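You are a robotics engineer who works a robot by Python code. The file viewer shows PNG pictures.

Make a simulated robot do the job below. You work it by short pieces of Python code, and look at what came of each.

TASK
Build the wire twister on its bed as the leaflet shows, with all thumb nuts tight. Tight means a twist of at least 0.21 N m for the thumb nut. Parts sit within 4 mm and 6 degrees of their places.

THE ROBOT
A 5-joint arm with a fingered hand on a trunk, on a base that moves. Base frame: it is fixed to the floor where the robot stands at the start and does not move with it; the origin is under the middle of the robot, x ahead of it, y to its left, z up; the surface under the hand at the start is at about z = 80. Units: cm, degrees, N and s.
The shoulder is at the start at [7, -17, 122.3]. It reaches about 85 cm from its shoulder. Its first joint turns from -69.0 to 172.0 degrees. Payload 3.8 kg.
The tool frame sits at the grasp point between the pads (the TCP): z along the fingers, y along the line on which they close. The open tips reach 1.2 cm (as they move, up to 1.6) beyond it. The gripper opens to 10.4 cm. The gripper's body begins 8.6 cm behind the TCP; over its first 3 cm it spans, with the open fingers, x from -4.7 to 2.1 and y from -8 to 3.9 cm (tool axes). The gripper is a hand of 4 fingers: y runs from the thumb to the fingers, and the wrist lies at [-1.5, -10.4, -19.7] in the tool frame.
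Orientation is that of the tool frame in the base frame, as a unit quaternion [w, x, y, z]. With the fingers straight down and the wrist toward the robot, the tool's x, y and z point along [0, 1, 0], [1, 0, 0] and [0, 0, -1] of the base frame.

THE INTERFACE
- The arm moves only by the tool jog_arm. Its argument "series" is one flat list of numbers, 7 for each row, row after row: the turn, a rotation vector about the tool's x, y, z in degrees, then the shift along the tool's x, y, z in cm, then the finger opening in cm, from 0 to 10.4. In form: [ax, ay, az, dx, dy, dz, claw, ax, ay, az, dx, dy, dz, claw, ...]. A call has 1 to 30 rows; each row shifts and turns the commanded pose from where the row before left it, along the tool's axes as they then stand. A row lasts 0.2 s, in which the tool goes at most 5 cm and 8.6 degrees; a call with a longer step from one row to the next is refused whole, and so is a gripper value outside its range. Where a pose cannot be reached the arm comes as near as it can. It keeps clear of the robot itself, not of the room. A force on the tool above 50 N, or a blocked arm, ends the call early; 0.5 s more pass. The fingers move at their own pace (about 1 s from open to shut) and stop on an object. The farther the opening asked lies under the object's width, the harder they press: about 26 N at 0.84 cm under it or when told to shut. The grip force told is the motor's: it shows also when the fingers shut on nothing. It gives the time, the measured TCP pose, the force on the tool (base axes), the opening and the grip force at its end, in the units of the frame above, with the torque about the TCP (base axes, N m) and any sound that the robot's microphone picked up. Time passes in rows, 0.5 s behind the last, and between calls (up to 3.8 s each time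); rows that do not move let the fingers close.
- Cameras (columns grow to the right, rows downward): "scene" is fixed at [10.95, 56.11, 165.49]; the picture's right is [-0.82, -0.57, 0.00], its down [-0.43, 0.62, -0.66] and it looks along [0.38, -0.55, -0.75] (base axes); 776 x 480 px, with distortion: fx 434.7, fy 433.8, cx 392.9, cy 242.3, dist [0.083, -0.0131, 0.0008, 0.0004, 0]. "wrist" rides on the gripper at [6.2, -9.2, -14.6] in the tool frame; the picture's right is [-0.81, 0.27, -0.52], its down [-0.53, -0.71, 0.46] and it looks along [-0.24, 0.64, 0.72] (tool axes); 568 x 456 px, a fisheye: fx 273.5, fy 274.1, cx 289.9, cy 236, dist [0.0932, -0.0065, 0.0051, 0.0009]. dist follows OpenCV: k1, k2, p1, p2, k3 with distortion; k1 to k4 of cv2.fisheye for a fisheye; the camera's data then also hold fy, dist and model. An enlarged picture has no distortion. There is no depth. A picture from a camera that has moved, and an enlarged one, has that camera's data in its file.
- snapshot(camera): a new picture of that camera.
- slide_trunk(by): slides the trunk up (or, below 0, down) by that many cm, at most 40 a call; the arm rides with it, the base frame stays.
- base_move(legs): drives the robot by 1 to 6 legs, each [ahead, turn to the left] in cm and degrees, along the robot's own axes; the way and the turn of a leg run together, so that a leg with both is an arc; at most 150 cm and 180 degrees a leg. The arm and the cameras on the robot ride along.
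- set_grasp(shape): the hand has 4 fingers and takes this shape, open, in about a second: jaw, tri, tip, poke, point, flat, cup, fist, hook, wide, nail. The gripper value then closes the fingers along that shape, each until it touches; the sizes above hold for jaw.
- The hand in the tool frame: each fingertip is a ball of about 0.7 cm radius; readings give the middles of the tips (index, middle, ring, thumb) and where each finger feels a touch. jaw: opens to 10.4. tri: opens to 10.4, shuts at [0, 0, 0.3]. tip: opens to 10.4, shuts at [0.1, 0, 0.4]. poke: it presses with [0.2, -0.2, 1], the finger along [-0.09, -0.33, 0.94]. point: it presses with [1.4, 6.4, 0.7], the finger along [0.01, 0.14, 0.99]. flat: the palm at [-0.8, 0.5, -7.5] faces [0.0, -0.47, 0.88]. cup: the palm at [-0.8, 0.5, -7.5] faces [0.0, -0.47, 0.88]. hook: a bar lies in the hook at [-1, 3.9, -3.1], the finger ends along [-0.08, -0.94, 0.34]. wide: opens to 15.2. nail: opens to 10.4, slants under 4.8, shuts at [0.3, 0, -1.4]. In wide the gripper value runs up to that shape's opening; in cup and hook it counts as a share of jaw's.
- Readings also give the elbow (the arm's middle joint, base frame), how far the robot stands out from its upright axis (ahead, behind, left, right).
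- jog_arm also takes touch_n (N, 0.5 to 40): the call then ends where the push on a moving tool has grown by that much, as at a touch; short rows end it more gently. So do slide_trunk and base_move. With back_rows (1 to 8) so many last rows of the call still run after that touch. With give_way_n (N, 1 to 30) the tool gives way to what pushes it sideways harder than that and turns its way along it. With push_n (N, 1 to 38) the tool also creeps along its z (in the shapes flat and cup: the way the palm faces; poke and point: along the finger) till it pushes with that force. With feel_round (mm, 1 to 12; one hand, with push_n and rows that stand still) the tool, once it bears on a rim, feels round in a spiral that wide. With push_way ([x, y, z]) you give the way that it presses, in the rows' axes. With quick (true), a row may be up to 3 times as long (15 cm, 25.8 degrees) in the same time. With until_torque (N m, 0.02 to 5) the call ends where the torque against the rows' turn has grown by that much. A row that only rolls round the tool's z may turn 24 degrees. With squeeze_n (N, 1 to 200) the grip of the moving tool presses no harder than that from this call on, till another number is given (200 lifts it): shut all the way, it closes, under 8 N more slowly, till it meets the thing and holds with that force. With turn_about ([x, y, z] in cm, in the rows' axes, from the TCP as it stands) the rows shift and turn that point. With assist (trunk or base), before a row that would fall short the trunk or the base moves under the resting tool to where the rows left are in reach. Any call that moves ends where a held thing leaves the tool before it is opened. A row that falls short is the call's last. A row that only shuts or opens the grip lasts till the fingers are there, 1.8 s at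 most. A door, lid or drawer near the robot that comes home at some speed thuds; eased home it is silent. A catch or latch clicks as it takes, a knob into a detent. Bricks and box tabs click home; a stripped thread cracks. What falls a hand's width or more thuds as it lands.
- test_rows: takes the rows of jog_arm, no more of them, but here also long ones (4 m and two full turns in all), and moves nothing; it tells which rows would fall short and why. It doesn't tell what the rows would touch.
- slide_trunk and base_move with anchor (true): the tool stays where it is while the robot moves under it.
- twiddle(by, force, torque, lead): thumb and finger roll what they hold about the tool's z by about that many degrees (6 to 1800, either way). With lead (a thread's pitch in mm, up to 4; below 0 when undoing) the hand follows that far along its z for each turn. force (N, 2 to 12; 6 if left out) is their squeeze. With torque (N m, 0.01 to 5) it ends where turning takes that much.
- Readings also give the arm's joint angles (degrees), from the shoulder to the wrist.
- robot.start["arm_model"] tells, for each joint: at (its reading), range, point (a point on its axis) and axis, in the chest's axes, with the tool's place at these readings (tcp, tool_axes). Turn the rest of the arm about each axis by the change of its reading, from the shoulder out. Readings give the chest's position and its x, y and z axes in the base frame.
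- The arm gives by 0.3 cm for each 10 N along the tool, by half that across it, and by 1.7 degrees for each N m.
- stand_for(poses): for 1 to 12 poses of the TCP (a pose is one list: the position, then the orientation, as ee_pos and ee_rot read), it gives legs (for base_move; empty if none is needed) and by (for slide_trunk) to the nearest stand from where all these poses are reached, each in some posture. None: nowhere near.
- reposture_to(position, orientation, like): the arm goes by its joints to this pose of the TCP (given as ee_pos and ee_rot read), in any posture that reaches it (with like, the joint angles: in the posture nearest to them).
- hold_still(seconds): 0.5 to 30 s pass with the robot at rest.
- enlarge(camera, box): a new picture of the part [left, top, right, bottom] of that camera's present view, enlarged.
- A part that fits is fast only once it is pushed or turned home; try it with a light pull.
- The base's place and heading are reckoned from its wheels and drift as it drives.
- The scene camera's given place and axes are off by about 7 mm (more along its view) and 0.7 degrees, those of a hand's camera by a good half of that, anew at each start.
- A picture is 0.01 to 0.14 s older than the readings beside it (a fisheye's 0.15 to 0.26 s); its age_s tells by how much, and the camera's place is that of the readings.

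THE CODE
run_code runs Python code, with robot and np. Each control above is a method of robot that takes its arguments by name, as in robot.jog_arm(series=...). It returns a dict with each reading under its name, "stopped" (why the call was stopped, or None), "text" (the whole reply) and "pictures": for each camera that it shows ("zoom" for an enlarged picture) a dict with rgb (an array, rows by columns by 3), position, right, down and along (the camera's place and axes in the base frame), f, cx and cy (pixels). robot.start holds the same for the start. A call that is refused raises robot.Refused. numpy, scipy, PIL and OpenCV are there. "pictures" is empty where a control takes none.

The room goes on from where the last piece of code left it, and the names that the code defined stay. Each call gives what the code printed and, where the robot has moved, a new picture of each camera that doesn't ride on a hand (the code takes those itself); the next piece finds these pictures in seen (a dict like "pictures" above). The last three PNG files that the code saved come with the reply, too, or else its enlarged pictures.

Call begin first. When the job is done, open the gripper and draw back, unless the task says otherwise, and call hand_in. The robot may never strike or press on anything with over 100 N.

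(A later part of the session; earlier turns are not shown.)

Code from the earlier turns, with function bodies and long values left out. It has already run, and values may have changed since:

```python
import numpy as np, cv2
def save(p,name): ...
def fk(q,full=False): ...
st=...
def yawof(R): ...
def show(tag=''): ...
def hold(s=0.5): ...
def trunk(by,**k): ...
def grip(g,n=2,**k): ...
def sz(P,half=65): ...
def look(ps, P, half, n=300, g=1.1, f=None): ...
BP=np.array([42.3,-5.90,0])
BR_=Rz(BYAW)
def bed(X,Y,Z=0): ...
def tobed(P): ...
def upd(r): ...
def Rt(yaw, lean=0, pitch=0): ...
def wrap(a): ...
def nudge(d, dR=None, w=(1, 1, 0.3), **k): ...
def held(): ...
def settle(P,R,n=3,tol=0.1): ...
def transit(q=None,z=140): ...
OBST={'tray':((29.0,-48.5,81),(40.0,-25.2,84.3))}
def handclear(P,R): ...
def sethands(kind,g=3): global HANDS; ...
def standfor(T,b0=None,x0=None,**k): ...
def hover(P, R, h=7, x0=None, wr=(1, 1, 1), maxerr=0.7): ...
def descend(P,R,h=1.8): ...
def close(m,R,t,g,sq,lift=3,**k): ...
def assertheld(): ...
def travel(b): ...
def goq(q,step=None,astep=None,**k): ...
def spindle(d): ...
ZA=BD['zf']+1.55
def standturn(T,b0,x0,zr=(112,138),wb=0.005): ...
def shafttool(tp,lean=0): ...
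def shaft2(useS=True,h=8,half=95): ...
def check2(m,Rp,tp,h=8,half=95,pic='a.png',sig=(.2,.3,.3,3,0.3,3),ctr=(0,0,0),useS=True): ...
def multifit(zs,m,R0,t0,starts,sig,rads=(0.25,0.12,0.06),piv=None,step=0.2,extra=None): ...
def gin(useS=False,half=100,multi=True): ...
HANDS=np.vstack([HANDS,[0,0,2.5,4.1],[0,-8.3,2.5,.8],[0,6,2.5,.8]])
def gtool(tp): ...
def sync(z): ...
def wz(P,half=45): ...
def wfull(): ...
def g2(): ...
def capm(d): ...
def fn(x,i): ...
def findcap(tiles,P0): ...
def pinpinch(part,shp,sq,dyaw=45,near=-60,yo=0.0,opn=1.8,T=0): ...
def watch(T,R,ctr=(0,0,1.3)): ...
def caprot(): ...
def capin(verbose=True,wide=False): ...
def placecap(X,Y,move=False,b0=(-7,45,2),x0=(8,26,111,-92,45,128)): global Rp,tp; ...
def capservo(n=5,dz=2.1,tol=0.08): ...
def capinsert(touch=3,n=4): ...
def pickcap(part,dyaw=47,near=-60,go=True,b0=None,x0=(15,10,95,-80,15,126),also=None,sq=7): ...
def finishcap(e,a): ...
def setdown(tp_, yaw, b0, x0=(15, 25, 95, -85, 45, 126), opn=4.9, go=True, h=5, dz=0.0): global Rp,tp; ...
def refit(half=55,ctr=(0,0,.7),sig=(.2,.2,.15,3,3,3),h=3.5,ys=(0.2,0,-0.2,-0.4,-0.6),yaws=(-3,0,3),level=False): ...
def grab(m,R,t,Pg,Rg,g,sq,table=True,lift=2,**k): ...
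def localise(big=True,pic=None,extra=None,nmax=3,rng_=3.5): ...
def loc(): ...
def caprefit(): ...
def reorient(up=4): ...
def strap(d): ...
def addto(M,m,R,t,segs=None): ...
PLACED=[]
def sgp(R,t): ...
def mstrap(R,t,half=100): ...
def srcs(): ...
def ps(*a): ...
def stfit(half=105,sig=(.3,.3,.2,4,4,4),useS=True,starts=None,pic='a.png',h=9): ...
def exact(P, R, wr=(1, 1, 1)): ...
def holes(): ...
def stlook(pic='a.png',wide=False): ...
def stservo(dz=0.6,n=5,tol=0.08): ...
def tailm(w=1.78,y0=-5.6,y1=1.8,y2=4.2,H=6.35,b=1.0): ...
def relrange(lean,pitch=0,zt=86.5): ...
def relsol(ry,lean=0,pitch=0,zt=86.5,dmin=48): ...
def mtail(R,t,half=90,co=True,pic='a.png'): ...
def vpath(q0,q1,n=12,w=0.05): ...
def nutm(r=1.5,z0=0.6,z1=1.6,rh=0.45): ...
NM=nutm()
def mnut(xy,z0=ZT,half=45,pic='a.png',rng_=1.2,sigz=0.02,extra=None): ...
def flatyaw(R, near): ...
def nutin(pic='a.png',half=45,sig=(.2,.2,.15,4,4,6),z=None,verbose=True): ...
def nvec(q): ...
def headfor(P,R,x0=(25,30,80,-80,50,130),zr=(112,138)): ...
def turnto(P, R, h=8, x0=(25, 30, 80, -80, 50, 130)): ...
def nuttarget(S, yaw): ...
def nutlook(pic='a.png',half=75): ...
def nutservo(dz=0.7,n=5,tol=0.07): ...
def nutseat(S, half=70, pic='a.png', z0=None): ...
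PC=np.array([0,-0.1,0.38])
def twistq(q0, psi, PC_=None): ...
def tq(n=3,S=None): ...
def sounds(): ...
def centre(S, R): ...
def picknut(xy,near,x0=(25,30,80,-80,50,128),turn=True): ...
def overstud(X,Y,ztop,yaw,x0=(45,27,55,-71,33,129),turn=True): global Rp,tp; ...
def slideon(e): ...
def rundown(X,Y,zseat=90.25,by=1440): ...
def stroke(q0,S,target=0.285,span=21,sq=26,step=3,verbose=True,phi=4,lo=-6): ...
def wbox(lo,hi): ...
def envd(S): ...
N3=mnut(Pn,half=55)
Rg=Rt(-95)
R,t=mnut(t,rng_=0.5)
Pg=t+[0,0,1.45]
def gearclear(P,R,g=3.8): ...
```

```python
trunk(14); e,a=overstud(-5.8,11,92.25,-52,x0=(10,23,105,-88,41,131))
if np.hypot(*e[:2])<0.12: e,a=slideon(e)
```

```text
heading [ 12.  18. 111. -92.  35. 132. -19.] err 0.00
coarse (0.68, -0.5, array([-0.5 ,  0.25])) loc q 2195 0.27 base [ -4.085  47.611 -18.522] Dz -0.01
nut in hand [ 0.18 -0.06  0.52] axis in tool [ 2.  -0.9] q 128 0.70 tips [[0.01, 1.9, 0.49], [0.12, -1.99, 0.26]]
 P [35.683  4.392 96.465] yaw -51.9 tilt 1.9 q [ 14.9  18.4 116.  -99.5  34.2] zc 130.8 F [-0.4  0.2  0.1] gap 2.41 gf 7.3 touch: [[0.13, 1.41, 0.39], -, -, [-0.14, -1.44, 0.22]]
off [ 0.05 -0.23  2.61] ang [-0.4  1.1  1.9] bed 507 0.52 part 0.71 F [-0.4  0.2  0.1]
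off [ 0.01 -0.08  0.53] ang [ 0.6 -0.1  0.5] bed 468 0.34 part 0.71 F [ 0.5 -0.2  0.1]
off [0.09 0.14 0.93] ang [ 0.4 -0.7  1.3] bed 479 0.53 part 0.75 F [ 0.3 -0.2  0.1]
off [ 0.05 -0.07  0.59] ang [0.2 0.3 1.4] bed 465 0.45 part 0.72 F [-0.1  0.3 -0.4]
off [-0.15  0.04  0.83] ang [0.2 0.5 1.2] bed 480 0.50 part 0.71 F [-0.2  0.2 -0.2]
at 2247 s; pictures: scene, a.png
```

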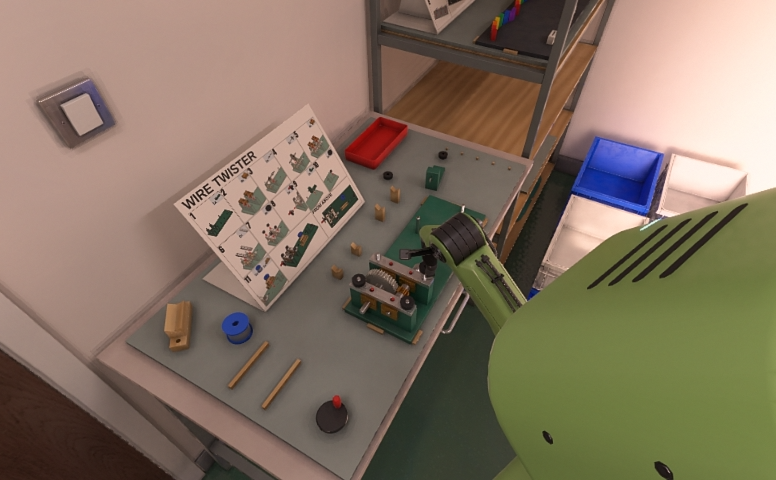

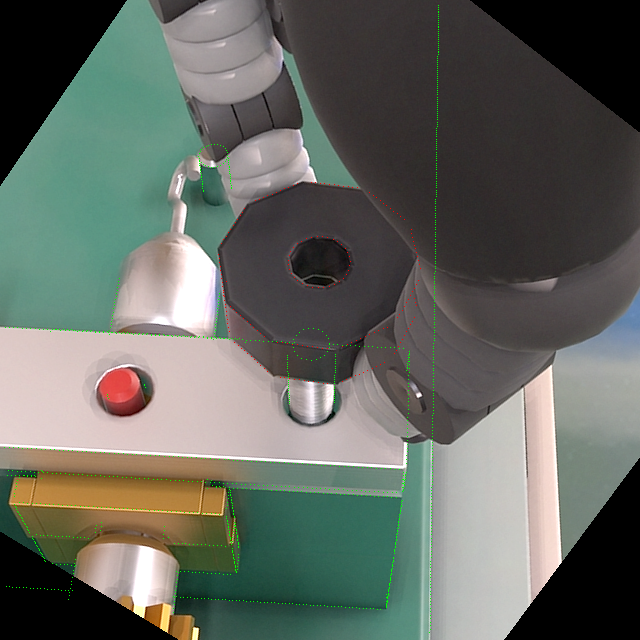

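```python
e,a=nutservo(tol=0.09,n=6)
if np.hypot(*e[:2])<0.12:
    e,a=slideon(e)
    if e[2]<-1.25 and np.hypot(*e[:2])<0.2: rundown(-5.8,11)
```

```text
off [-0.13  0.03  0.82] ang [0.1 0.5 1.2] bed 477 0.56 part 0.69 F [-0.2  0.2 -0.2]
off [ 0.07 -0.05  0.7 ] ang [ 1.1 -0.7 -0.1] bed 463 0.50 part 0.73 F [ 0.4 -0.2 -0.1]
down: off [ 0.06  0.09 -0.83] F [-0.6  0.5  0.3] T [0.01 0.   0.  ] 
down: off [ 0.1   0.06 -1.48] F [ 1.5 -0.9  0.3] T [ 0.    0.   -0.02] stop
off [ 0.01 -0.11 -1.56] ang [-1.   1.9  1. ] bed 412 0.42 part 0.66 F [ 0.2 -0.2  1. ]
 P [35.644  4.603 91.591] yaw -52.7 tilt 3.2 q [ 13.5  18.6 116.7 -97.9  36.1] zc 126.3 F [ 0.9 -0.9  0.1] gap 2.2 gf 9.2 touch: [[0.0, 1.4, 0.38], -, -, [-0.01, -1.43, 0.3]] | fingers rolled: 1174.0 | strokes: 30 | stopped: the wrist has no room to roll
nut at [-5.77 11.01 90.19] yaw -10.5 bed 0.21 part 122 0.50
at 2317 s; pictures: scene, a.png
```

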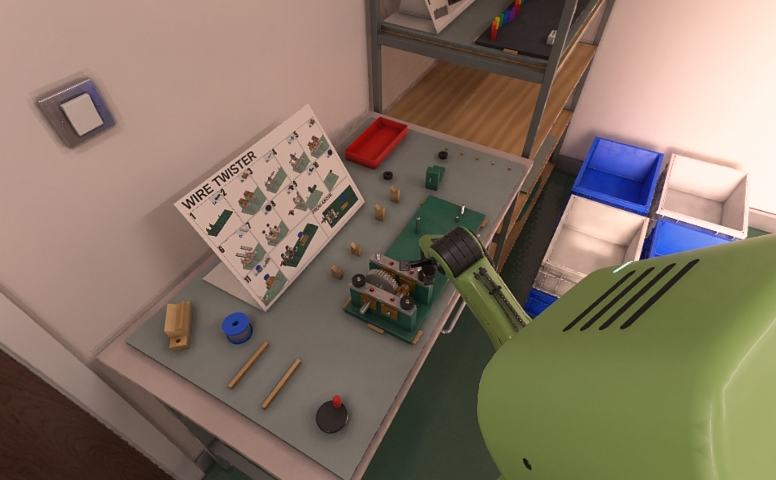

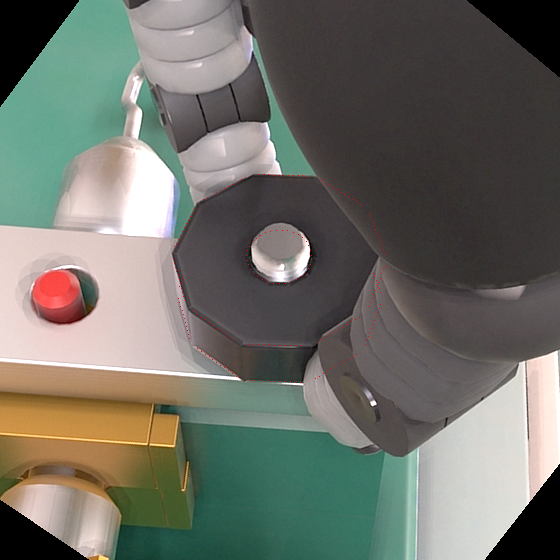

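```python
S=bed(-5.8,11,91.36); q0=st.q.copy(); print([(p,np.round(twistq(q0,p)[1:],1)) for p in (36,28,20,8,-10,-15,-19,-22)])
s_=open('lib42.py').read(); i=s_.rindex('def stroke'); new=s_[i:].replace('phi=4,lo=-6)','phi=4,lo=-6,amin=-22)').replace('span=min(span,a0+22)','span=min(span,a0-amin)'); open('lib42.py','a').write('\n'+new); exec(new)
```

```text
[(36, array([-22.5,   0. ])), (28, array([-17.4,   0. ])), (20, array([-12.5,   0. ])), (8, array([-5.2,  0. ])), (-10, array([7.6, 0. ])), (-15, array([12.3,  0. ])), (-19, array([17.,  0.])), (-22, array([21.5,  0. ]))]
at 2317 s; pictures: none, as the robot has not moved
```

```python
grip(3.8,3); nudge([0,0,0.12]); q0=st.q.copy()
for i in range(4):
    if stroke(q0,S,span=40,lo=-2,amin=-19): break
```

```text
nut at [-5.74 11.01 90.26] yaw -12.2 bed 0.34 part 119 0.52
nut at [-5.79 11.   90.2 ] yaw -9.9 bed 0.29 part 126 0.51
start a0 0 phase 5.7 off [ 0.   -0.   -0.01] tilt 3
   -6 yaw -5.8 T0 0.07 Tz 0.054 F [1.4 1.6 0.2] off [-0.02  0.14  0.03] gf 26.0 [[0.11, 1.78, 0.26], [0.07, -1.72, 0.3]]
   -12 yaw -11.7 T0 0.17 Tz 0.156 F [1.5 2.1 0.1] off [-0.08  0.05  0.05] gf 26.0 [[0.26, 1.83, 0.49], [-0.19, -1.86, 0.18]]
Traceback (most recent call last):
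  File "code199", line 3, in <module>
    if stroke(q0,S,span=40,lo=-2,amin=-19): break
       ~~~~~~^^^^^^^^^^^^^^^^^^^^^^^^^^^^^
Refused: row 1 steps farther than a row can; nothing moved
at 2329 s; pictures: scene, 2350_zoom.png, 2353_zoom.png
```

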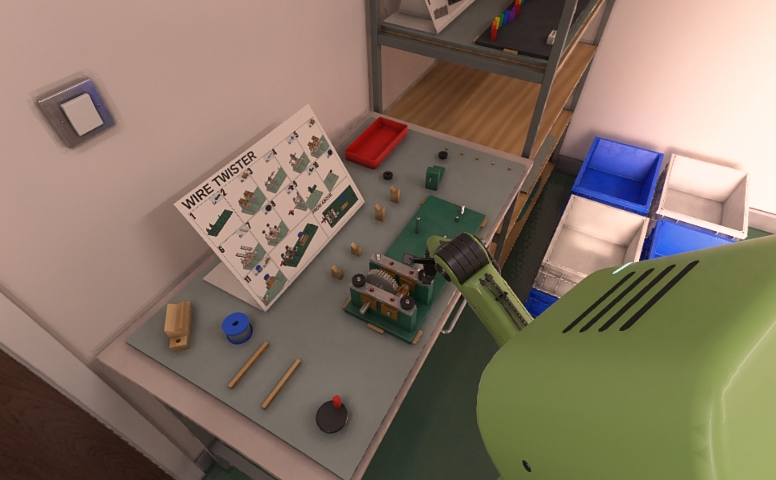

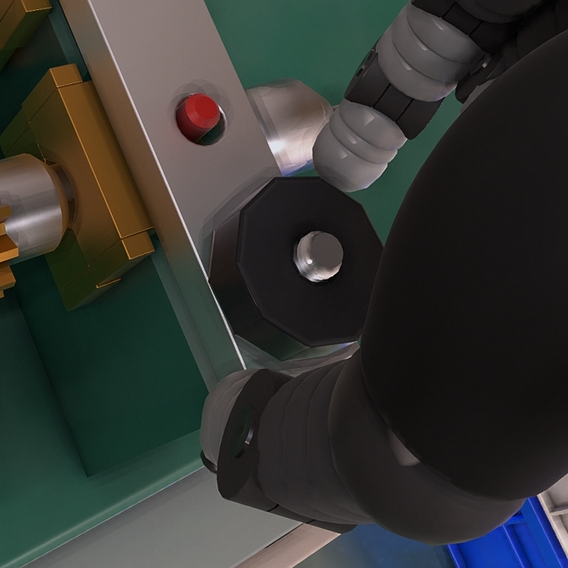

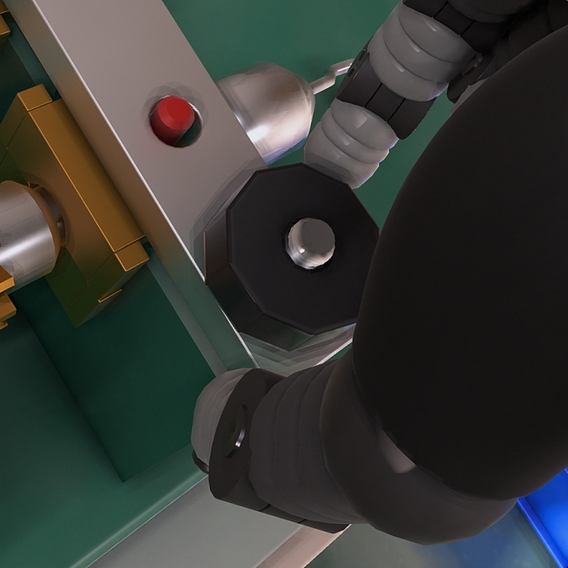

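```python
new2=new.replace('r=jog([row]);','r=jog([row*0.5,row*0.5]);').replace('goq(twistq(q0,8)[0]); Rn','swing(q0,8); Rn').replace('goq(twistq(q0,a0)[0]); hold','swing(q0,a0); hold').replace('jog([mkrow(pp,Rp_,p,R,0.0)])','jog([mkrow(pp,Rp_,p,R,0.0)*0.5]*2)')
new2='''
def swing(q0,a):
    yq=yawof(st.CR@fk(q0)[1]); a1=wrap(yawof(st.R)-yq); n=max(1,int(np.ceil(abs(a-a1)/11)))
    for s in np.linspace(a1,a,n+1)[1:]: goq(twistq(q0,s)[0])
'''+new2
open('lib42.py','a').write('\n'+new2); exec(new2)
for i in range(4):
    if stroke(q0,S,span=40,lo=-2,amin=-19): break
```

```text
nut at [-5.76 11.   90.26] yaw -9.8 bed 0.28 part 125 0.57
nut at [-5.79 11.   90.21] yaw -9.8 bed 0.32 part 123 0.55
start a0 2 phase 3.8 off [-0.08  0.24  0.21] tilt 2
   -6 yaw -5.7 T0 -0.02 Tz -0.018 F [1.8 1.1 0. ] off [ 0.07 -0.01 -0.32] gf 25.8 [[0.15, 1.66, 0.4], [-0.08, -1.88, 0.17]]
   -12 yaw -11.4 T0 0.05 Tz 0.104 F [1.4 0.4 0.1] off [ 0.02 -0.15 -0.11] gf 26.5 [[0.12, 1.83, 0.33], [-0.25, -1.79, 0.17]]
   -18 yaw -17.6 T0 0.23 Tz 0.225 F [ 0.5 -0.3  0.1] off [-0.09 -0.03 -0.16] gf 25.8 [[0.12, 1.83, 0.33], [-0.1, -1.76, 0.19]]
   -21 yaw -20.6 T0 0.20 Tz 0.195 F [-0.3 -0.4 -0.2] off [-0.05 -0.03 -0.17] gf 25.7 [[0.12, 1.83, 0.33], [-0.08, -1.72, 0.24]]
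   -21 yaw -20.3 T0 0.26 Tz 0.204 F [-1.8  1.8 -0.2] off [ 0.06 -0.14 -0.05] gf 26.1 [[0.14, 1.56, 0.43], [0.17, -1.92, 0.26]]
stroke by -21 torques [-0.018, 0.104, 0.225, 0.195, 0.204] F [-1.8  1.8 -0.2] gf 26.1
nut at [-5.78 11.   90.15] yaw 13.5 bed 0.38 part 120 0.55
nut turned (mod 36) 12.7 of 21.1
nut at [-5.76 11.01 90.21] yaw 14.1 bed 0.29 part 124 0.55
nut at [-5.79 11.01 90.28] yaw 13.4 bed 0.33 part 102 0.49
start a0 27 phase 2.9 off [-0.   -0.04  0.09] tilt 13
   -6 yaw -5.6 T0 0.00 Tz 0.091 F [-1.  -0.3  0.5] off [-0.23 -0.06 -0.09] gf 26.3 [[0.02, 1.77, 0.35], [-0.09, -1.72, 0.16]]
   -12 yaw -11.6 T0 0.22 Tz 0.233 F [ 0.2 -0.6  0.2] off [-0.28 -0.05 -0.08] gf 25.9 [[0.09, 1.75, 0.46], [-0.17, -1.75, 0.18]]
   -15 yaw -14.4 T0 0.24 Tz 0.271 F [ 0.2 -1.6  0. ] off [-0.19 -0.02 -0.14] gf 25.8 [[0.0, 1.77, 0.32], [0.04, -1.8, 0.22]]
   -18 yaw -17.5 T0 0.32 Tz 0.275 F [-1.8 -0.7  0.2] off [-0.18 -0.02 -0.14] gf 26.1 [[0.0, 1.77, 0.32], [0.12, -1.8, 0.22]]
   -21 yaw -20.5 T0 0.35 Tz 0.325 F [2.3 1.1 0.1] off [-0.18 -0.01 -0.15] gf 26.1 [[0.0, 1.77, 0.32], [-0.04, -1.86, 0.18]]
stroke by -21 torques [0.091, 0.233, 0.271, 0.275, 0.325, 0.304] F [2.3 1.2 0. ] gf 25.9
nut at [-5.78 11.   90.18] yaw 1.9 bed 0.39 part 122 0.52
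nut turned (mod 36) 11.6 of 21.0
at 2376 s; pictures: scene, a.png
```

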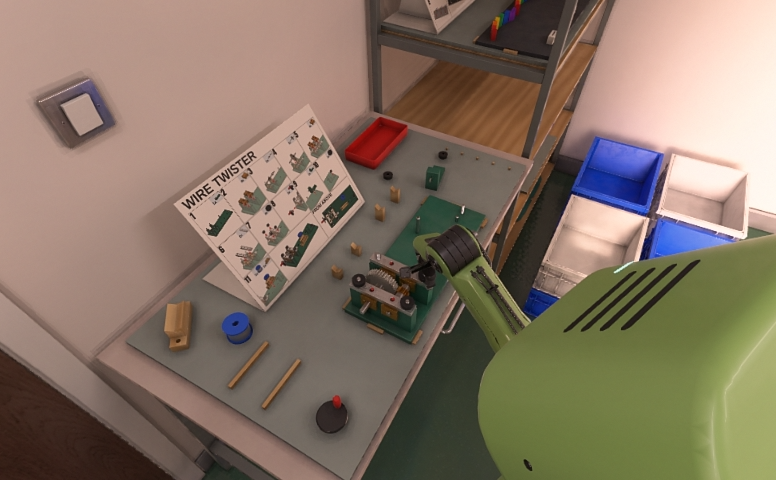

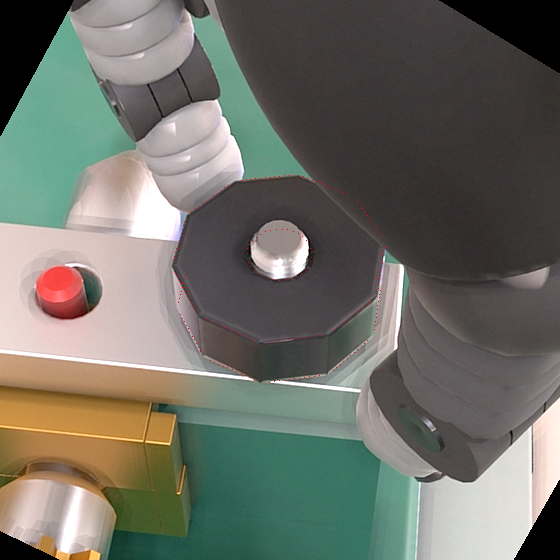

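```python
trunk(8); PLACED.append((NM,np.eye(3),bed(-5.8,11,90.25)))
OBST['tail']=wbox((52.3,-40.8,81),(58.5,-27.8,87.5))
T=[(np.array([67.5,-28,82.6]),Rt(-25)),(bed(5.8,11,92),Rt(-12))]
for b0 in [(-5,15,0),(-5,25,0),(-10,20,0)]:
    sp,Y=standturn(T,b0,(25,10,80,-85,20,128),wb=0.02); print([(p,np.round(twistq(Y[1][:5],p)[1:],1).tolist()) for p in (34,20,8,-10,-19)])
sethands('tip',4.4); print(handclear(*T[0]))
```

```text
spot [-3.523 12.512] [[62.0, 12.0, 23.0, -49.0, 9.0, 121.0, -7.0], [-5.0, 28.0, 131.0, -100.0, 50.0, 129.0, 29.0]] err [0.003 0.001]
[(34, [-18.9, 0.0]), (20, [-11.4, 0.0]), (8, [-4.8, 0.0]), (-10, [7.4, 0.0]), (-19, [19.2, 0.0])]
spot [-0.06  16.824] [[67.0, 5.0, 23.0, -53.0, 3.0, 116.0, -18.0], [-7.0, 25.0, 135.0, -99.0, 44.0, 129.0, 22.0]] err [0.007 0.001]
[(34, [-19.5, 0.0]), (20, [-11.6, 0.0]), (8, [-4.9, 0.0]), (-10, [7.2, 0.0]), (-19, [17.4, 0.0])]
spot [-4.483 13.206] [[66.0, 12.0, 23.0, -53.0, 8.0, 116.0, -8.0], [-2.0, 26.0, 128.0, -99.0, 47.0, 129.0, 27.0]] err [0.006 0.001]
[(34, [-19.3, 0.0]), (20, [-11.5, 0.0]), (8, [-4.9, 0.0]), (-10, [7.3, 0.0]), (-19, [17.7, 0.0])]
{'table': (0.3, 3), 'tray': (1.4, 4), 'v4': (3.3, 2), 'tail': (3.8, 2)}
at 2377 s; pictures: scene
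```

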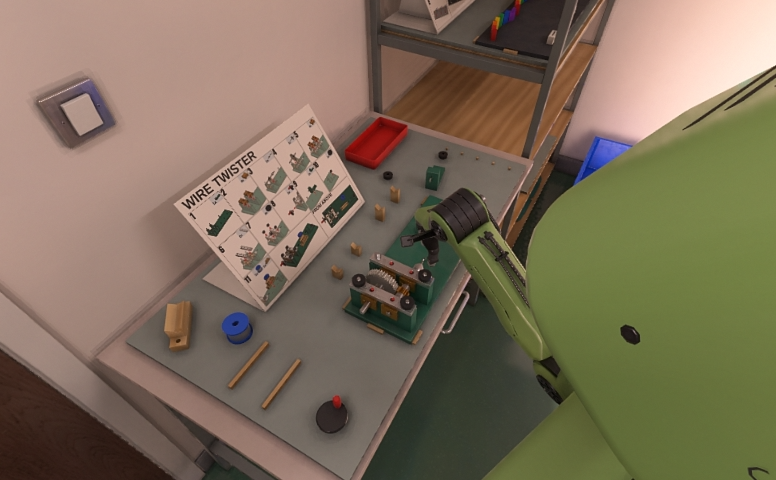

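```python
b,Y=standfor([T[0]],b0=(3,0,0),x0=(35,15,65,-70,20,125))
travel(b); picknut((67.5,-28),-25,x0=Y[0],turn=False); print(handclear(st.P-[0,0,1.5],st.R))
```

```text
stand [5.8 1.7 2. ] gap 2.0 [[23.0, 16.0, 80.0, -70.0, 25.0, 127.0]] err 0.00
legs [[-8.0, 0.0], [0.0, -51.8], [51.4, 0.0], [0.0, 72.3]] clear 9
base at [4.892 3.598 2.069] goal [5.767 1.747 2.038]
leaf n 1244 dx [ 0.57  -1.247  0.    -1.237] med 0.46 base [5.71  3.319 0.854]
nut (0.91, -9.0, array([-0.28,  0.12])) [ 67.245 -27.872  81.118] yaw -7.7 q 134 0.59
nut (0.87, -9.0, array([-0.08,  0.  ])) [ 67.177 -27.884  81.118] yaw -7.8 q 104 0.69
grasp err [-0.018  0.093 -0.009] [ 0.211 -0.146 -0.143]
closed P [ 67.15  -27.78   82.599] yaw -25.9 tilt 0.3 q [ 23.4  15.8  76.5 -66.3  24.9] zc 128.9 F [ 0.  -0.2 -0.1] gap 2.94 gf 3.1 touch: [[0.24, 1.38, 0.49], -, -, [0.13, -1.63, 0.21]]
F [ 0.17  0.28 -0.05] tips [[0.09, 1.88, 0.43], [-0.78, -0.28, -5.45], [-2.47, -0.47, -6.17], [0.01, -2.33, 0.3]]
nut in hand [ 0.01 -0.27  0.44] axis in tool [ 2.1 -0.2] q 114 0.76 tips [[0.09, 1.88, 0.43], [0.01, -2.33, 0.3]]
{'table': (0.2, 3), 'tray': (1.6, 5), 'v4': (3.1, 2), 'tail': (3.7, 2)}
at 2405 s; pictures: scene, a.png, b.png
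```

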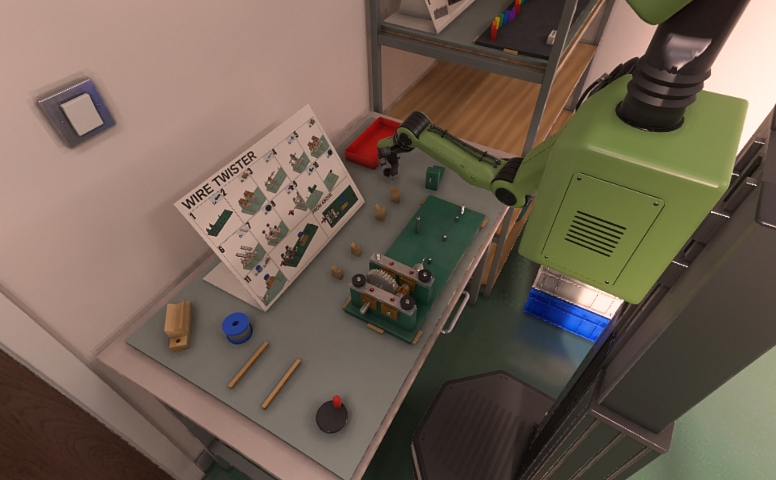

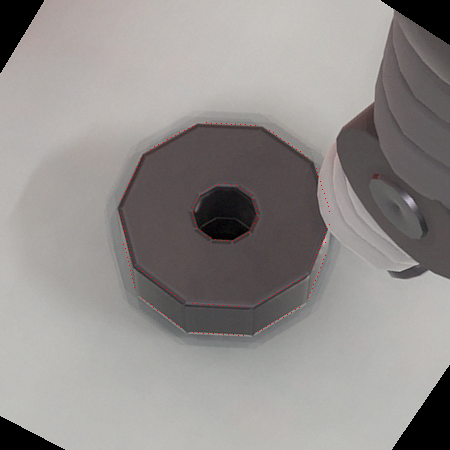

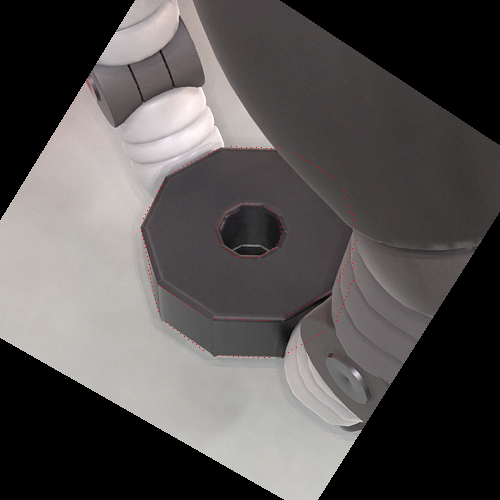

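```python
show(); grip(0,3,squeeze_n=7); hold(1); show(); nutin()
if st.r['grip_force']>5:
    trunk(12); b,Y=standfor([(bed(5.8,11,92),Rt(-12))],b0=(-14,22,10),x0=(10,20,105,-90,35,130)); print([(p,np.round(twistq(Y[0][:5],p)[1:],1).tolist()) for p in (34,20,8,-10,-19)])
    travel(b); e,a=overstud(5.8,11,92.25,-12,x0=Y[0],turn=False)
```

```text
P [ 67.326 -27.875  84.021] yaw -25.9 tilt 0.1 q [ 23.4  15.9  77.1 -66.8  24.9] zc 129.9 F [ 0.2 -0.  -0.3] gap 2.97 gf 3.5 touch: [[0.21, 1.39, 0.41], -, -, [0.1, -1.59, 0.23]]
 P [ 67.283 -27.766  84.019] yaw -25.9 tilt 0.3 q [ 23.4  15.9  77.1 -66.8  24.9] zc 129.9 F [-0.3  0.2 -0.2] gap 2.97 gf 3.0 touch: [[0.14, 1.41, 0.35], -, -, [0.06, -1.63, 0.23]]
nut in hand [-0.02 -0.22  0.53] axis in tool [ 1.5 -0.8] q 116 0.78 tips [[0.09, 1.88, 0.43], [0.01, -2.33, 0.3]]
at 2407 s; pictures: scene, a.png
```

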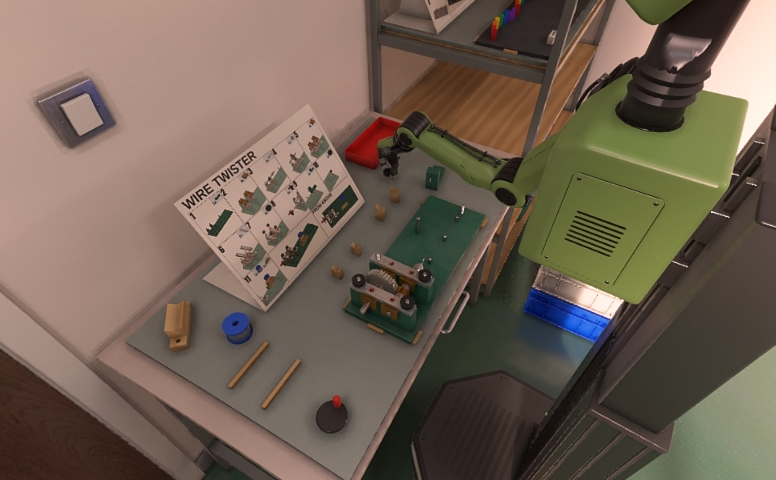

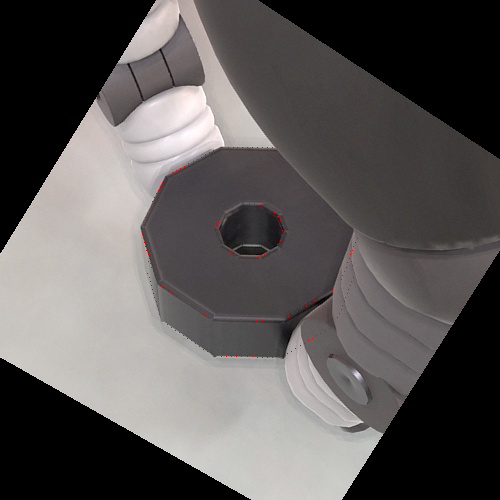

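```python
r=trunk(-1.7,touch_n=2); show(); R,t=held(); grip(4.1,3); st.m=None; hold()
R,t=mnut(t,rng_=0.5); Pg=t+[0,0,1.45]-st.R[:,1]*0.05; settle(Pg,st.R,n=3,tol=0.08); print(st.P-Pg)
close(NM,R,t,0.0,7,lift=1.5); hold(1); nutin(pic='b.png'); show()
```

```text
P [ 67.247 -27.812  82.539] yaw -25.9 tilt 0.3 q [ 23.4  15.9  77.2 -67.   24.9] zc 128.3 F [ 0.1 -0.7  0.2] gap 3.01 gf 2.7 touch: [[0.18, 1.43, 0.39], -, -, [0.1, -1.61, 0.2]] | stopped: the force on the tool changed by as much as was asked; the commanded pose is now the measured one
nut (0.85, -12.0, array([-0.18,  0.06])) [ 66.88  -27.692  81.12 ] yaw -13.6 q 31 0.58
[ 0.01  -0.051 -0.091]
closed P [ 66.862 -27.744  82.499] yaw -25.9 tilt 0.1 q [ 22.8  15.8  78.4 -67.5  25.1] zc 128.3 F [-0.1 -0.2  0.2] gap 2.43 gf 7.2 touch: [[0.13, 1.57, 0.41], -, -, [-0.02, -1.48, 0.31]]
F [ 0.22 -0.37 -0.13] tips [[-0.03, 1.92, 0.42], [-0.89, -0.25, -5.81], [-2.53, -0.53, -6.62], [0.03, -2.04, 0.26]]
nut in hand [ 0.01 -0.21  0.39] axis in tool [2.7 0.5] q 114 0.74 tips [[-0.03, 1.92, 0.42], [0.03, -2.04, 0.26]]
 P [ 66.9   -27.684  84.043] yaw -25.8 tilt 0.2 q [ 22.8  15.9  78.2 -67.3  25.1] zc 129.9 F [ 0.1  0.2 -0.2] gap 2.43 gf 6.9 touch: [[0.13, 1.4, 0.4], -, -, [-0.02, -1.52, 0.32]]
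at 2417 s; pictures: scene, a.png, b.png
```

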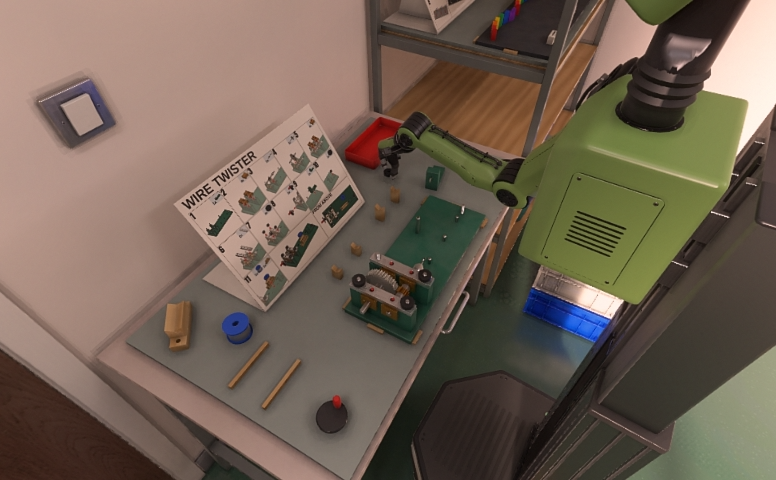

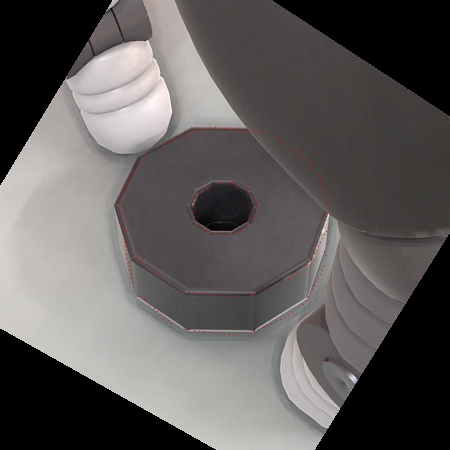

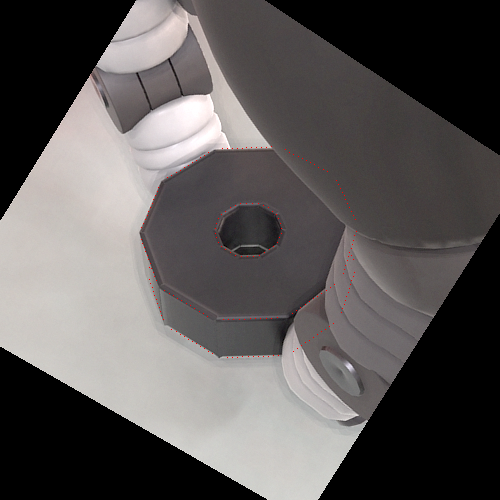

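```python
trunk(12); b,Y=standfor([(bed(5.8,11,92),Rt(-12))],b0=(-14,22,10),x0=(10,20,105,-90,35,130)); print([(p,np.round(twistq(Y[0][:5],p)[1:],1).tolist()) for p in (34,20,8,-10,-19)])
travel(b); e,a=overstud(5.8,11,92.25,-12,x0=Y[0],turn=False)
```

```text
stand [-16.1  22.5   9.7] gap 16.9 [[23.0, 13.0, 93.0, -82.0, 20.0, 131.0]] err 0.00
[(34, [-22.9, 0.0]), (20, [-12.9, 0.0]), (8, [-5.2, 0.0]), (-10, [6.9, 0.0]), (-19, [14.3, 0.0])]
legs [[0.0, -42.2], [-28.9, 0.0], [0.0, 51.1]] clear 11
base at [-15.057  21.854  10.665] goal [-16.067  22.503   9.694]
leaf n 602 dx [-0.665  0.212  0.    -0.497] med 0.20 base [-15.675  22.469  10.114]
coarse (0.64, -0.5, array([-0.15,  0.3 ])) loc q 3314 0.31 base [-15.689  21.799  10.565] Dz 0.05
coarse (0.63, 0.0, array([-0.05,  0.1 ])) loc q 1576 0.27 base [-15.649  21.742  10.474] Dz -0.06
nut in hand [-0.02 -0.05  0.49] axis in tool [1.9 1.3] q 120 0.67 tips [[-0.03, 1.92, 0.42], [0.02, -1.99, 0.26]]
 P [47.232  5.53  96.344] yaw -12.2 tilt 2.1 q [ 18.1  13.   89.9 -72.   23.2] zc 140.2 F [-0.1 -0.2 -0.4] gap 2.66 gf 7.1 touch: [[0.23, 1.43, 0.47], -, -, [-0.09, -1.51, 0.17]]
off [-0.18  0.02  2.58] ang [ 0.  -0.8  2.6] bed 223 0.47 part 0.73 F [-0.1 -0.2 -0.4]
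off [-0.1   0.08  0.66] ang [ 0.5 -0.4  2.6] bed 186 0.37 part 0.69 F [ 0.2 -0.4 -0. ]
off [0.09 0.09 0.77] ang [ 0.2 -0.4 -2.9] bed 197 0.35 part 0.69 F [ 0.3 -0.  -0.3]
off [ 0.   -0.05  0.5 ] ang [-0.1 -0.2 -0.6] bed 205 0.27 part 0.74 F [-0.  -0.1 -0.1]
at 2443 s; pictures: scene, a.png
```

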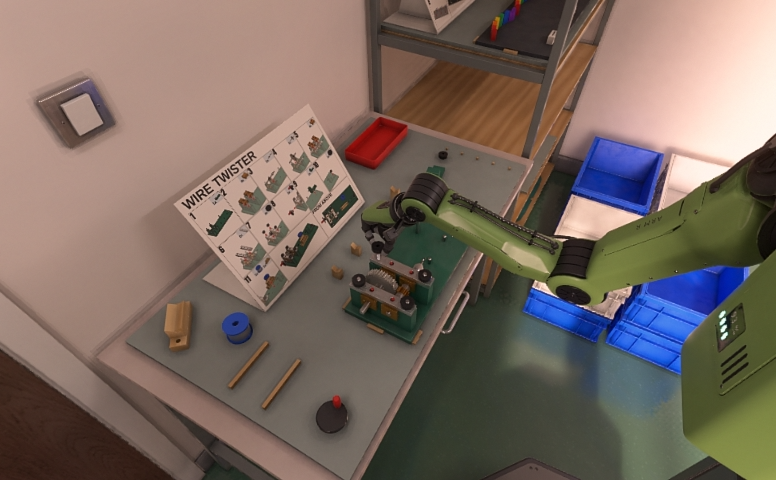

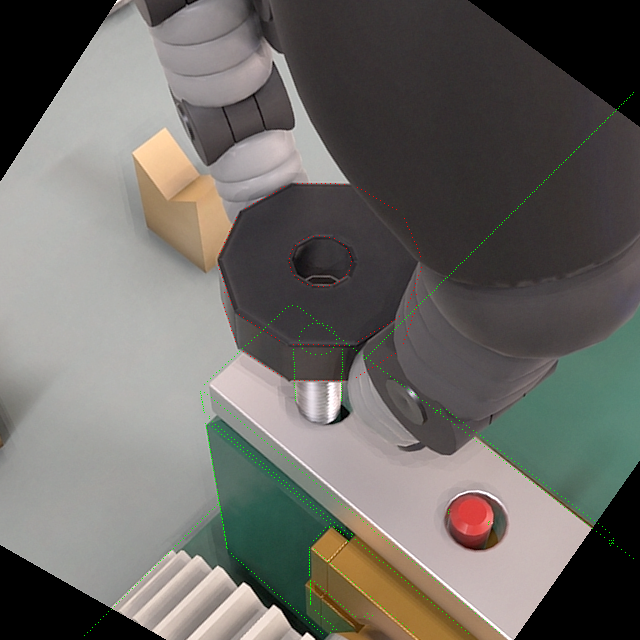

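```python
e,a=slideon(e)
if e[2]<-1.25 and np.hypot(*e[:2])<0.2: rundown(5.8,11)
```

```text
down: off [-0.04 -0.17 -0.89] F [-0.9  0.2  0.5] T [0.   0.01 0.  ] 
down: off [-0.03 -0.09 -1.82] F [ 1.4 -0.1 -1.2] T [-0.02 -0.02 -0.02] 
off [ 0.14 -0.12 -1.74] ang [-1.3  0.3  0.6] bed 213 0.45 part 0.69 F [0.8 0.4 0.1]
 P [47.27   5.403 91.559] yaw -12.9 tilt 1.2 q [ 19.3  12.8  87.7 -72.5  22.4] zc 136.1 F [-0.5 -1.   4. ] gap 2.53 gf 9.1 touch: [[0.06, 1.59, 0.46], -, -, [0.21, -1.55, 0.62]] | fingers rolled: 688.0 | strokes: 16 | stopped: the wrist has no room to roll
nut at [ 5.82 11.   90.33] yaw 4.0 bed 0.51 part 120 0.52
at 2483 s; pictures: scene, a.png
```

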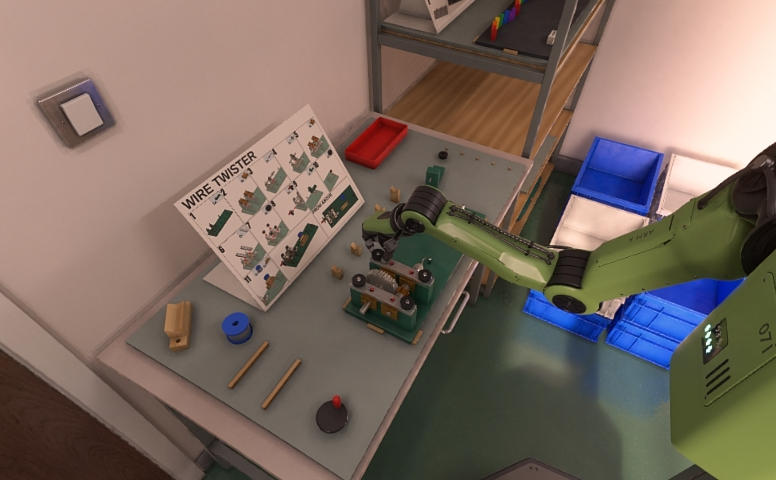

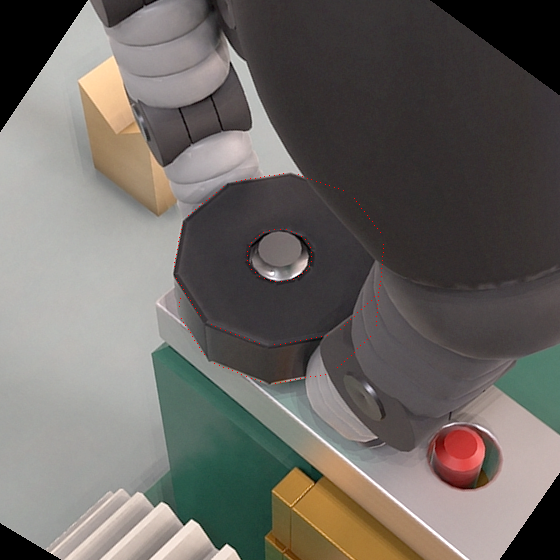

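```python
grip(3.6,3); S=bed(5.8,11,91.55)
for i in range(3):
    d=S-(st.P+st.R@PC)
    if np.linalg.norm(d)>0.09: nudge(d)
show()
r=upd(robot.twiddle(by=900,lead=0.5,force=6,torque=0.15)); show(); hold(); nutseat(bed(5.8,11,90.3))
```

```text
P [47.375  5.52  91.869] yaw -12.8 tilt 1.2 q [ 19.5  12.8  88.  -72.9  22.4] zc 136.1 F [0.5 0.  0.2] gap 3.53 gf 0.1 
 P [47.287  5.613 91.459] yaw -12.5 tilt 1.2 q [ 19.6  12.6  87.2 -72.6  22.1] zc 136.1 F [ 1.6 -0.7  4.1] gap 2.57 gf 9.5 touch: [[-0.16, 1.65, 0.34], -, -, [0.13, -1.6, 0.45]] | fingers rolled: 393.0 | strokes: 11 | stopped: the wrist has no room to roll
nut at [ 5.82 11.02 90.3 ] yaw -6.5 bed 0.48 part 104 0.45
at 2518 s; pictures: scene, a.png
```

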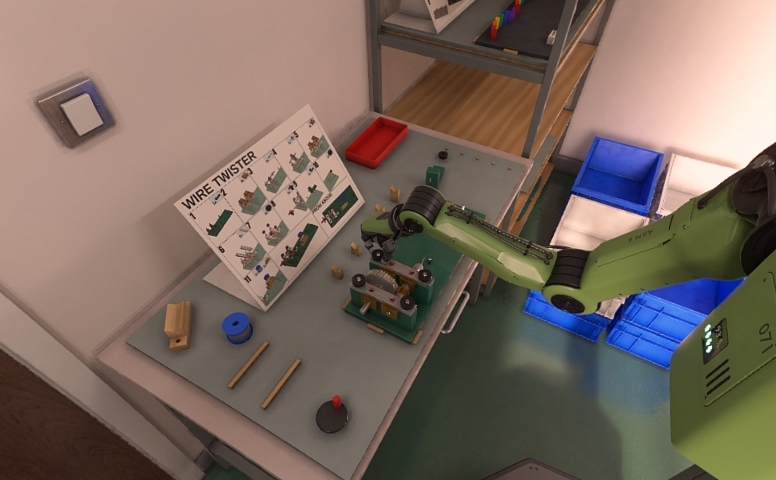

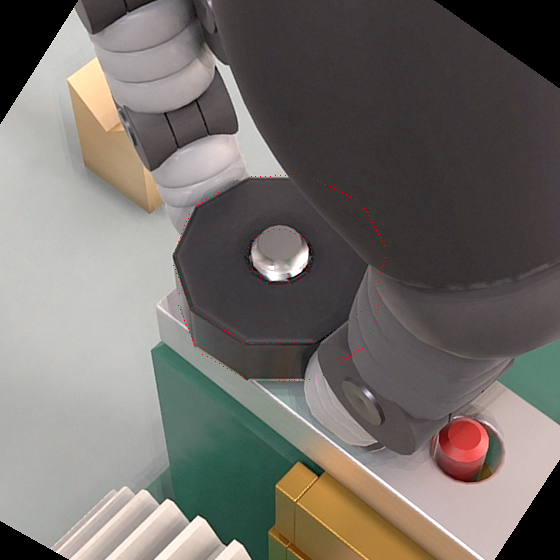

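```python
grip(3.8,3); S=bed(5.8,11,91.48)
for i in range(3):
    d=S-(st.P+st.R@PC)
    if np.linalg.norm(d)>0.09: nudge(d)
q0=st.q.copy(); show()
for i in range(4):
    if stroke(q0,S,span=40,lo=-6,amin=-20): break
```

```text
P [47.363  5.416 91.868] yaw -12.6 tilt 1.1 q [ 19.8  12.8  87.7 -73.3  22.1] zc 136.1 F [ 1.  -0.6 -0.6] gap 3.78 gf 0.1 
nut at [ 5.82 11.02 90.41] yaw -9.9 bed 0.34 part 116 0.50
nut at [ 5.81 11.   90.28] yaw -9.1 bed 0.48 part 121 0.52
start a0 -1 phase 5.0 off [-0.17  0.1  -0.23] tilt 2
   -6 yaw -6.0 T0 0.05 Tz 0.079 F [-1.4 -4.2  2.2] off [ 0.09 -0.13  0.19] gf 25.9 [[-0.03, 1.76, 0.32], [-0.12, -1.93, 0.22]]
   -12 yaw -11.7 T0 0.18 Tz 0.144 F [-1.6 -4.6  0.1] off [ 0.21 -0.11  0.25] gf 25.4 [[0.16, 1.7, 0.36], [-0.11, -1.84, 0.25]]
   -18 yaw -18.0 T0 0.15 Tz 0.185 F [-1.6 -4.7  0.2] off [ 0.27 -0.03  0.22] gf 25.9 [[0.16, 1.7, 0.36], [-0.01, -1.9, 0.22]]
   -19 yaw -19.0 T0 0.19 Tz 0.191 F [-2.4 -5.5  0.9] off [0.34 0.03 0.27] gf 26.1 [[0.16, 1.7, 0.36], [0.18, -1.94, 0.23]]
stroke by -19 torques [0.079, 0.144, 0.185, 0.191] F [-2.4 -5.5  0.9] gf 26.1
nut at [ 5.79 11.02 90.1 ] yaw 15.2 bed 0.44 part 138 0.60
nut turned (mod 36) 11.7 of 19.0
nut at [ 5.8  11.   90.04] yaw 14.7 bed 0.36 part 114 0.57
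nut at [ 5.79 10.99 89.96] yaw 16.7 bed 0.47 part 116 0.46
start a0 23 phase 5.9 off [-0.04 -0.    0.07] tilt 14
   -6 yaw -5.8 T0 0.11 Tz 0.112 F [-1.  -3.4 -0.1] off [ 0.19 -0.07 -0.06] gf 26.3 [[0.15, 1.47, 0.23], [-0.18, -1.91, 0.26]]
   -12 yaw -11.8 T0 0.23 Tz 0.213 F [-1.6 -4.6  0.4] off [ 0.24  0.03 -0.16] gf 26.2 [[0.15, 1.47, 0.23], [0.0, -2.09, 0.29]]
   -15 yaw -14.7 T0 0.22 Tz 0.218 F [-1.6 -4.9  0.4] off [ 0.46  0.03 -0.27] gf 25.6 [[0.15, 1.47, 0.23], [0.0, -2.09, 0.29]]
   -18 yaw -17.8 T0 0.20 Tz 0.206 F [-0.3 -4.1  0.2] off [ 0.5   0.04 -0.25] gf 26.1 [[0.15, 1.47, 0.23], [-0.02, -1.89, 0.35]]
   -21 yaw -20.9 T0 0.23 Tz 0.255 F [-1.7 -2.9 -0. ] off [ 0.37  0.11 -0.16] gf 25.7 [[0.15, 1.47, 0.23], [0.12, -1.94, 0.32]]
   -24 yaw -23.8 T0 0.23 Tz 0.209 F [-2.2 -3.3 -0.2] off [ 0.55  0.1  -0.08] gf 25.6 [[0.15, 1.47, 0.23], [0.12, -1.94, 0.32]]
   -27 yaw -26.9 T0 0.20 Tz 0.216 F [-2.9 -3.1  0.2] off [ 0.57  0.1  -0.05] gf 26.0 [[0.15, 1.47, 0.23], [0.12, -1.94, 0.32]]
   -30 yaw -29.9 T0 0.27 Tz 0.260 F [-1.6 -2.8  1.1] off [ 0.51  0.1  -0.06] gf 25.7 [[0.15, 1.47, 0.23], [0.04, -1.88, 0.31]]
   -33 yaw -32.9 T0 0.32 Tz 0.289 F [-3.1 -1.7 -0.2] off [ 0.68  0.02 -0.04] gf 25.7 [[0.15, 1.47, 0.23], [0.04, -1.88, 0.31]]
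stroke by -33 torques [0.112, 0.213, 0.218, 0.206, 0.255, 0.209, 0.216, 0.26, 0.289, 0.279] F [-3.2 -1.7  0. ] gf 26.0
nut at [ 5.76 11.02 90.  ] yaw -4.9 bed 0.37 part 145 0.46
nut turned (mod 36) 21.7 of 33.0
at 2566 s; pictures: scene, a.png
```

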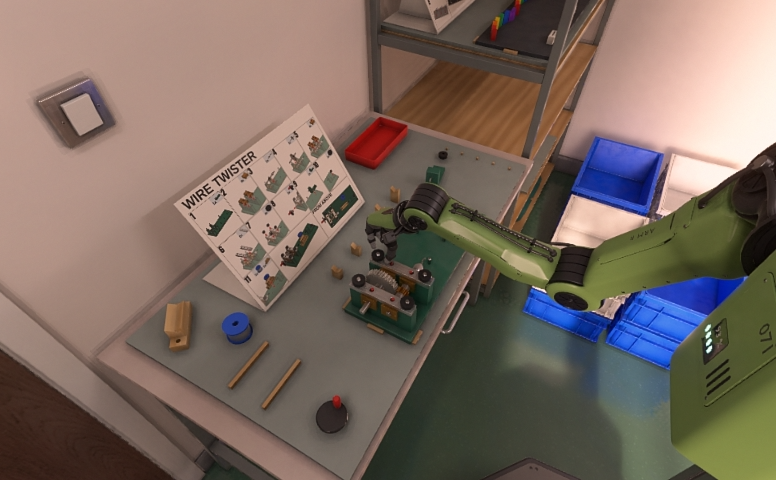

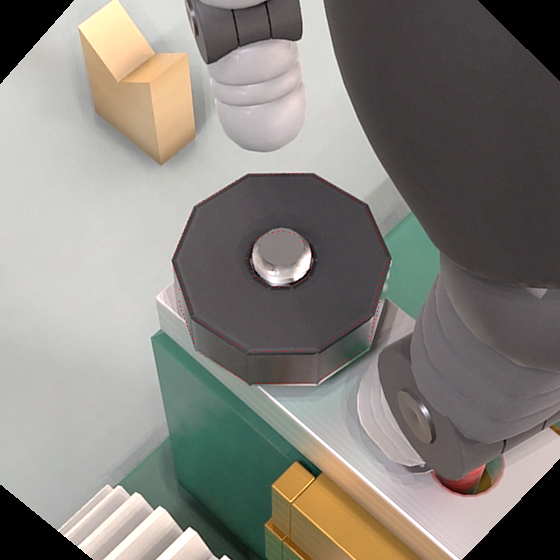

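```python
stroke(q0,S,target=0.30,span=27,lo=-2,amin=-20)
```

```text
nut at [ 5.8  11.   89.99] yaw -4.8 bed 0.42 part 115 0.58
nut at [ 5.79 11.   89.92] yaw -4.4 bed 0.42 part 118 0.63
start a0 3 phase 3.8 off [0.08 0.01 0.02] tilt 1
   -6 yaw -5.7 T0 0.10 Tz 0.132 F [-0.  -2.7  0.9] off [ 0.13 -0.04  0.04] gf 26.0 [[0.01, 1.82, 0.32], [-0.23, -1.88, 0.23]]
   -12 yaw -11.8 T0 0.20 Tz 0.172 F [-0.7 -2.3  0.1] off [ 0.1  -0.02  0.09] gf 25.8 [[0.06, 1.78, 0.42], [0.01, -1.92, 0.3]]
   -18 yaw -17.6 T0 0.22 Tz 0.249 F [-0.3 -0.8  0.3] off [ 0.01 -0.04  0.05] gf 26.5 [[-0.02, 1.84, 0.51], [0.06, -1.85, 0.28]]
   -21 yaw -20.5 T0 0.31 Tz 0.323 F [ 2.5 -0.2  1.2] off [-0.   -0.02  0.03] gf 26.2 [[-0.02, 1.84, 0.51], [0.04, -1.74, 0.24]]
stroke by -21 torques [0.132, 0.172, 0.249, 0.323, 0.309] F [ 2.2 -0.5  1.3] gf 25.7
nut at [ 5.78 11.01 89.92] yaw -4.6 bed 0.46 part 129 0.55
nut turned (mod 36) 0.2 of 21.0
at 2583 s; pictures: scene, a.png
```

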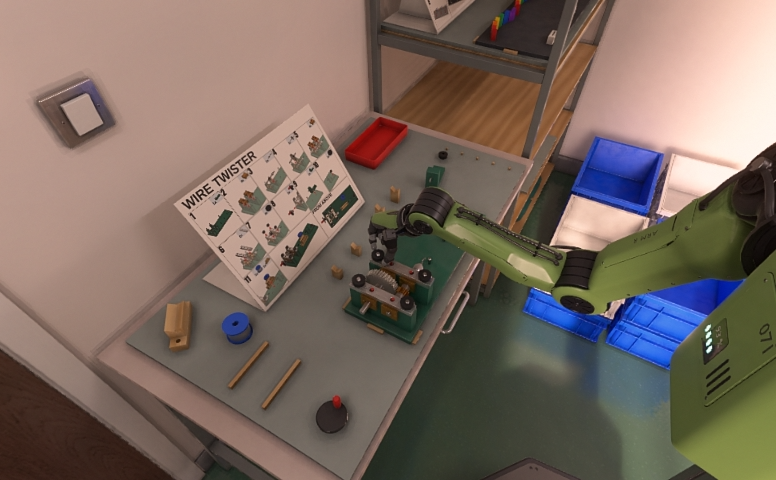

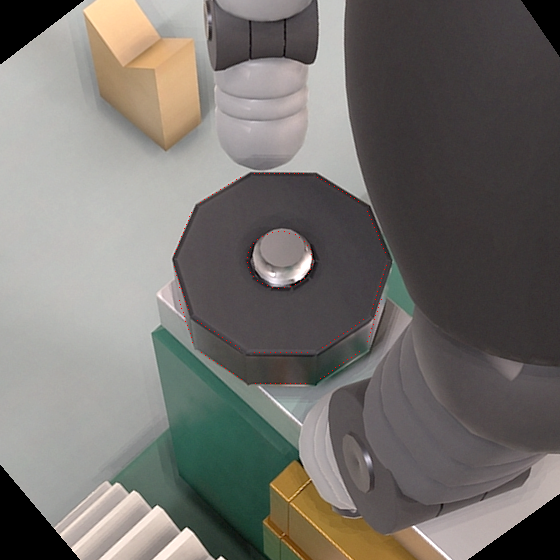

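```python
trunk(8); PLACED.append((NM,np.eye(3),bed(5.8,11,90.25))); transit()
s=sz(bed(0,15,88),55); save(look(s,bed(0,15,88),10,900)['rgb'],'b.png')
s=sz([36.4,36.3,84],35); csk=look(s,[36.4,36.3,84],5,700,g=1.5); save(csk['rgb'],'a.png'); sC=s
for lean in (-30,-45):
    b,Y=standfor([(np.array([36.4,36.3,83.6]),Rt(0,lean))],b0=(-20,55,0),x0=(20,10,90,-80,-30,125))
for lean in (45,60):
    b,Y=standfor([(bed(2.5,26,ZA),Rt(4.4,lean))],b0=(-15,30,0),x0=(20,10,90,-80,60,125))
```

```text
stand [-12.4  20.7  29. ] gap 14.5 [[-3.0, -5.0, 113.0, -64.0, 37.0, 127.0]] err 0.01
stand [-4.7 14.3 41.4] gap 11.5 [[-18.0, -5.0, 122.0, -49.0, 53.0, 126.0]] err 0.01
stand [-13.6  55.6  16.7] gap 10.8 [[-1.0, 51.0, 117.0, -89.0, 10.0, 118.0]] err 0.01
stand [-11.2  58.   22.3] gap 9.1 [[-23.0, 75.0, 124.0, -95.0, 33.0, 115.0]] err 0.00
at 2587 s; pictures: scene, b.png, a.png
```

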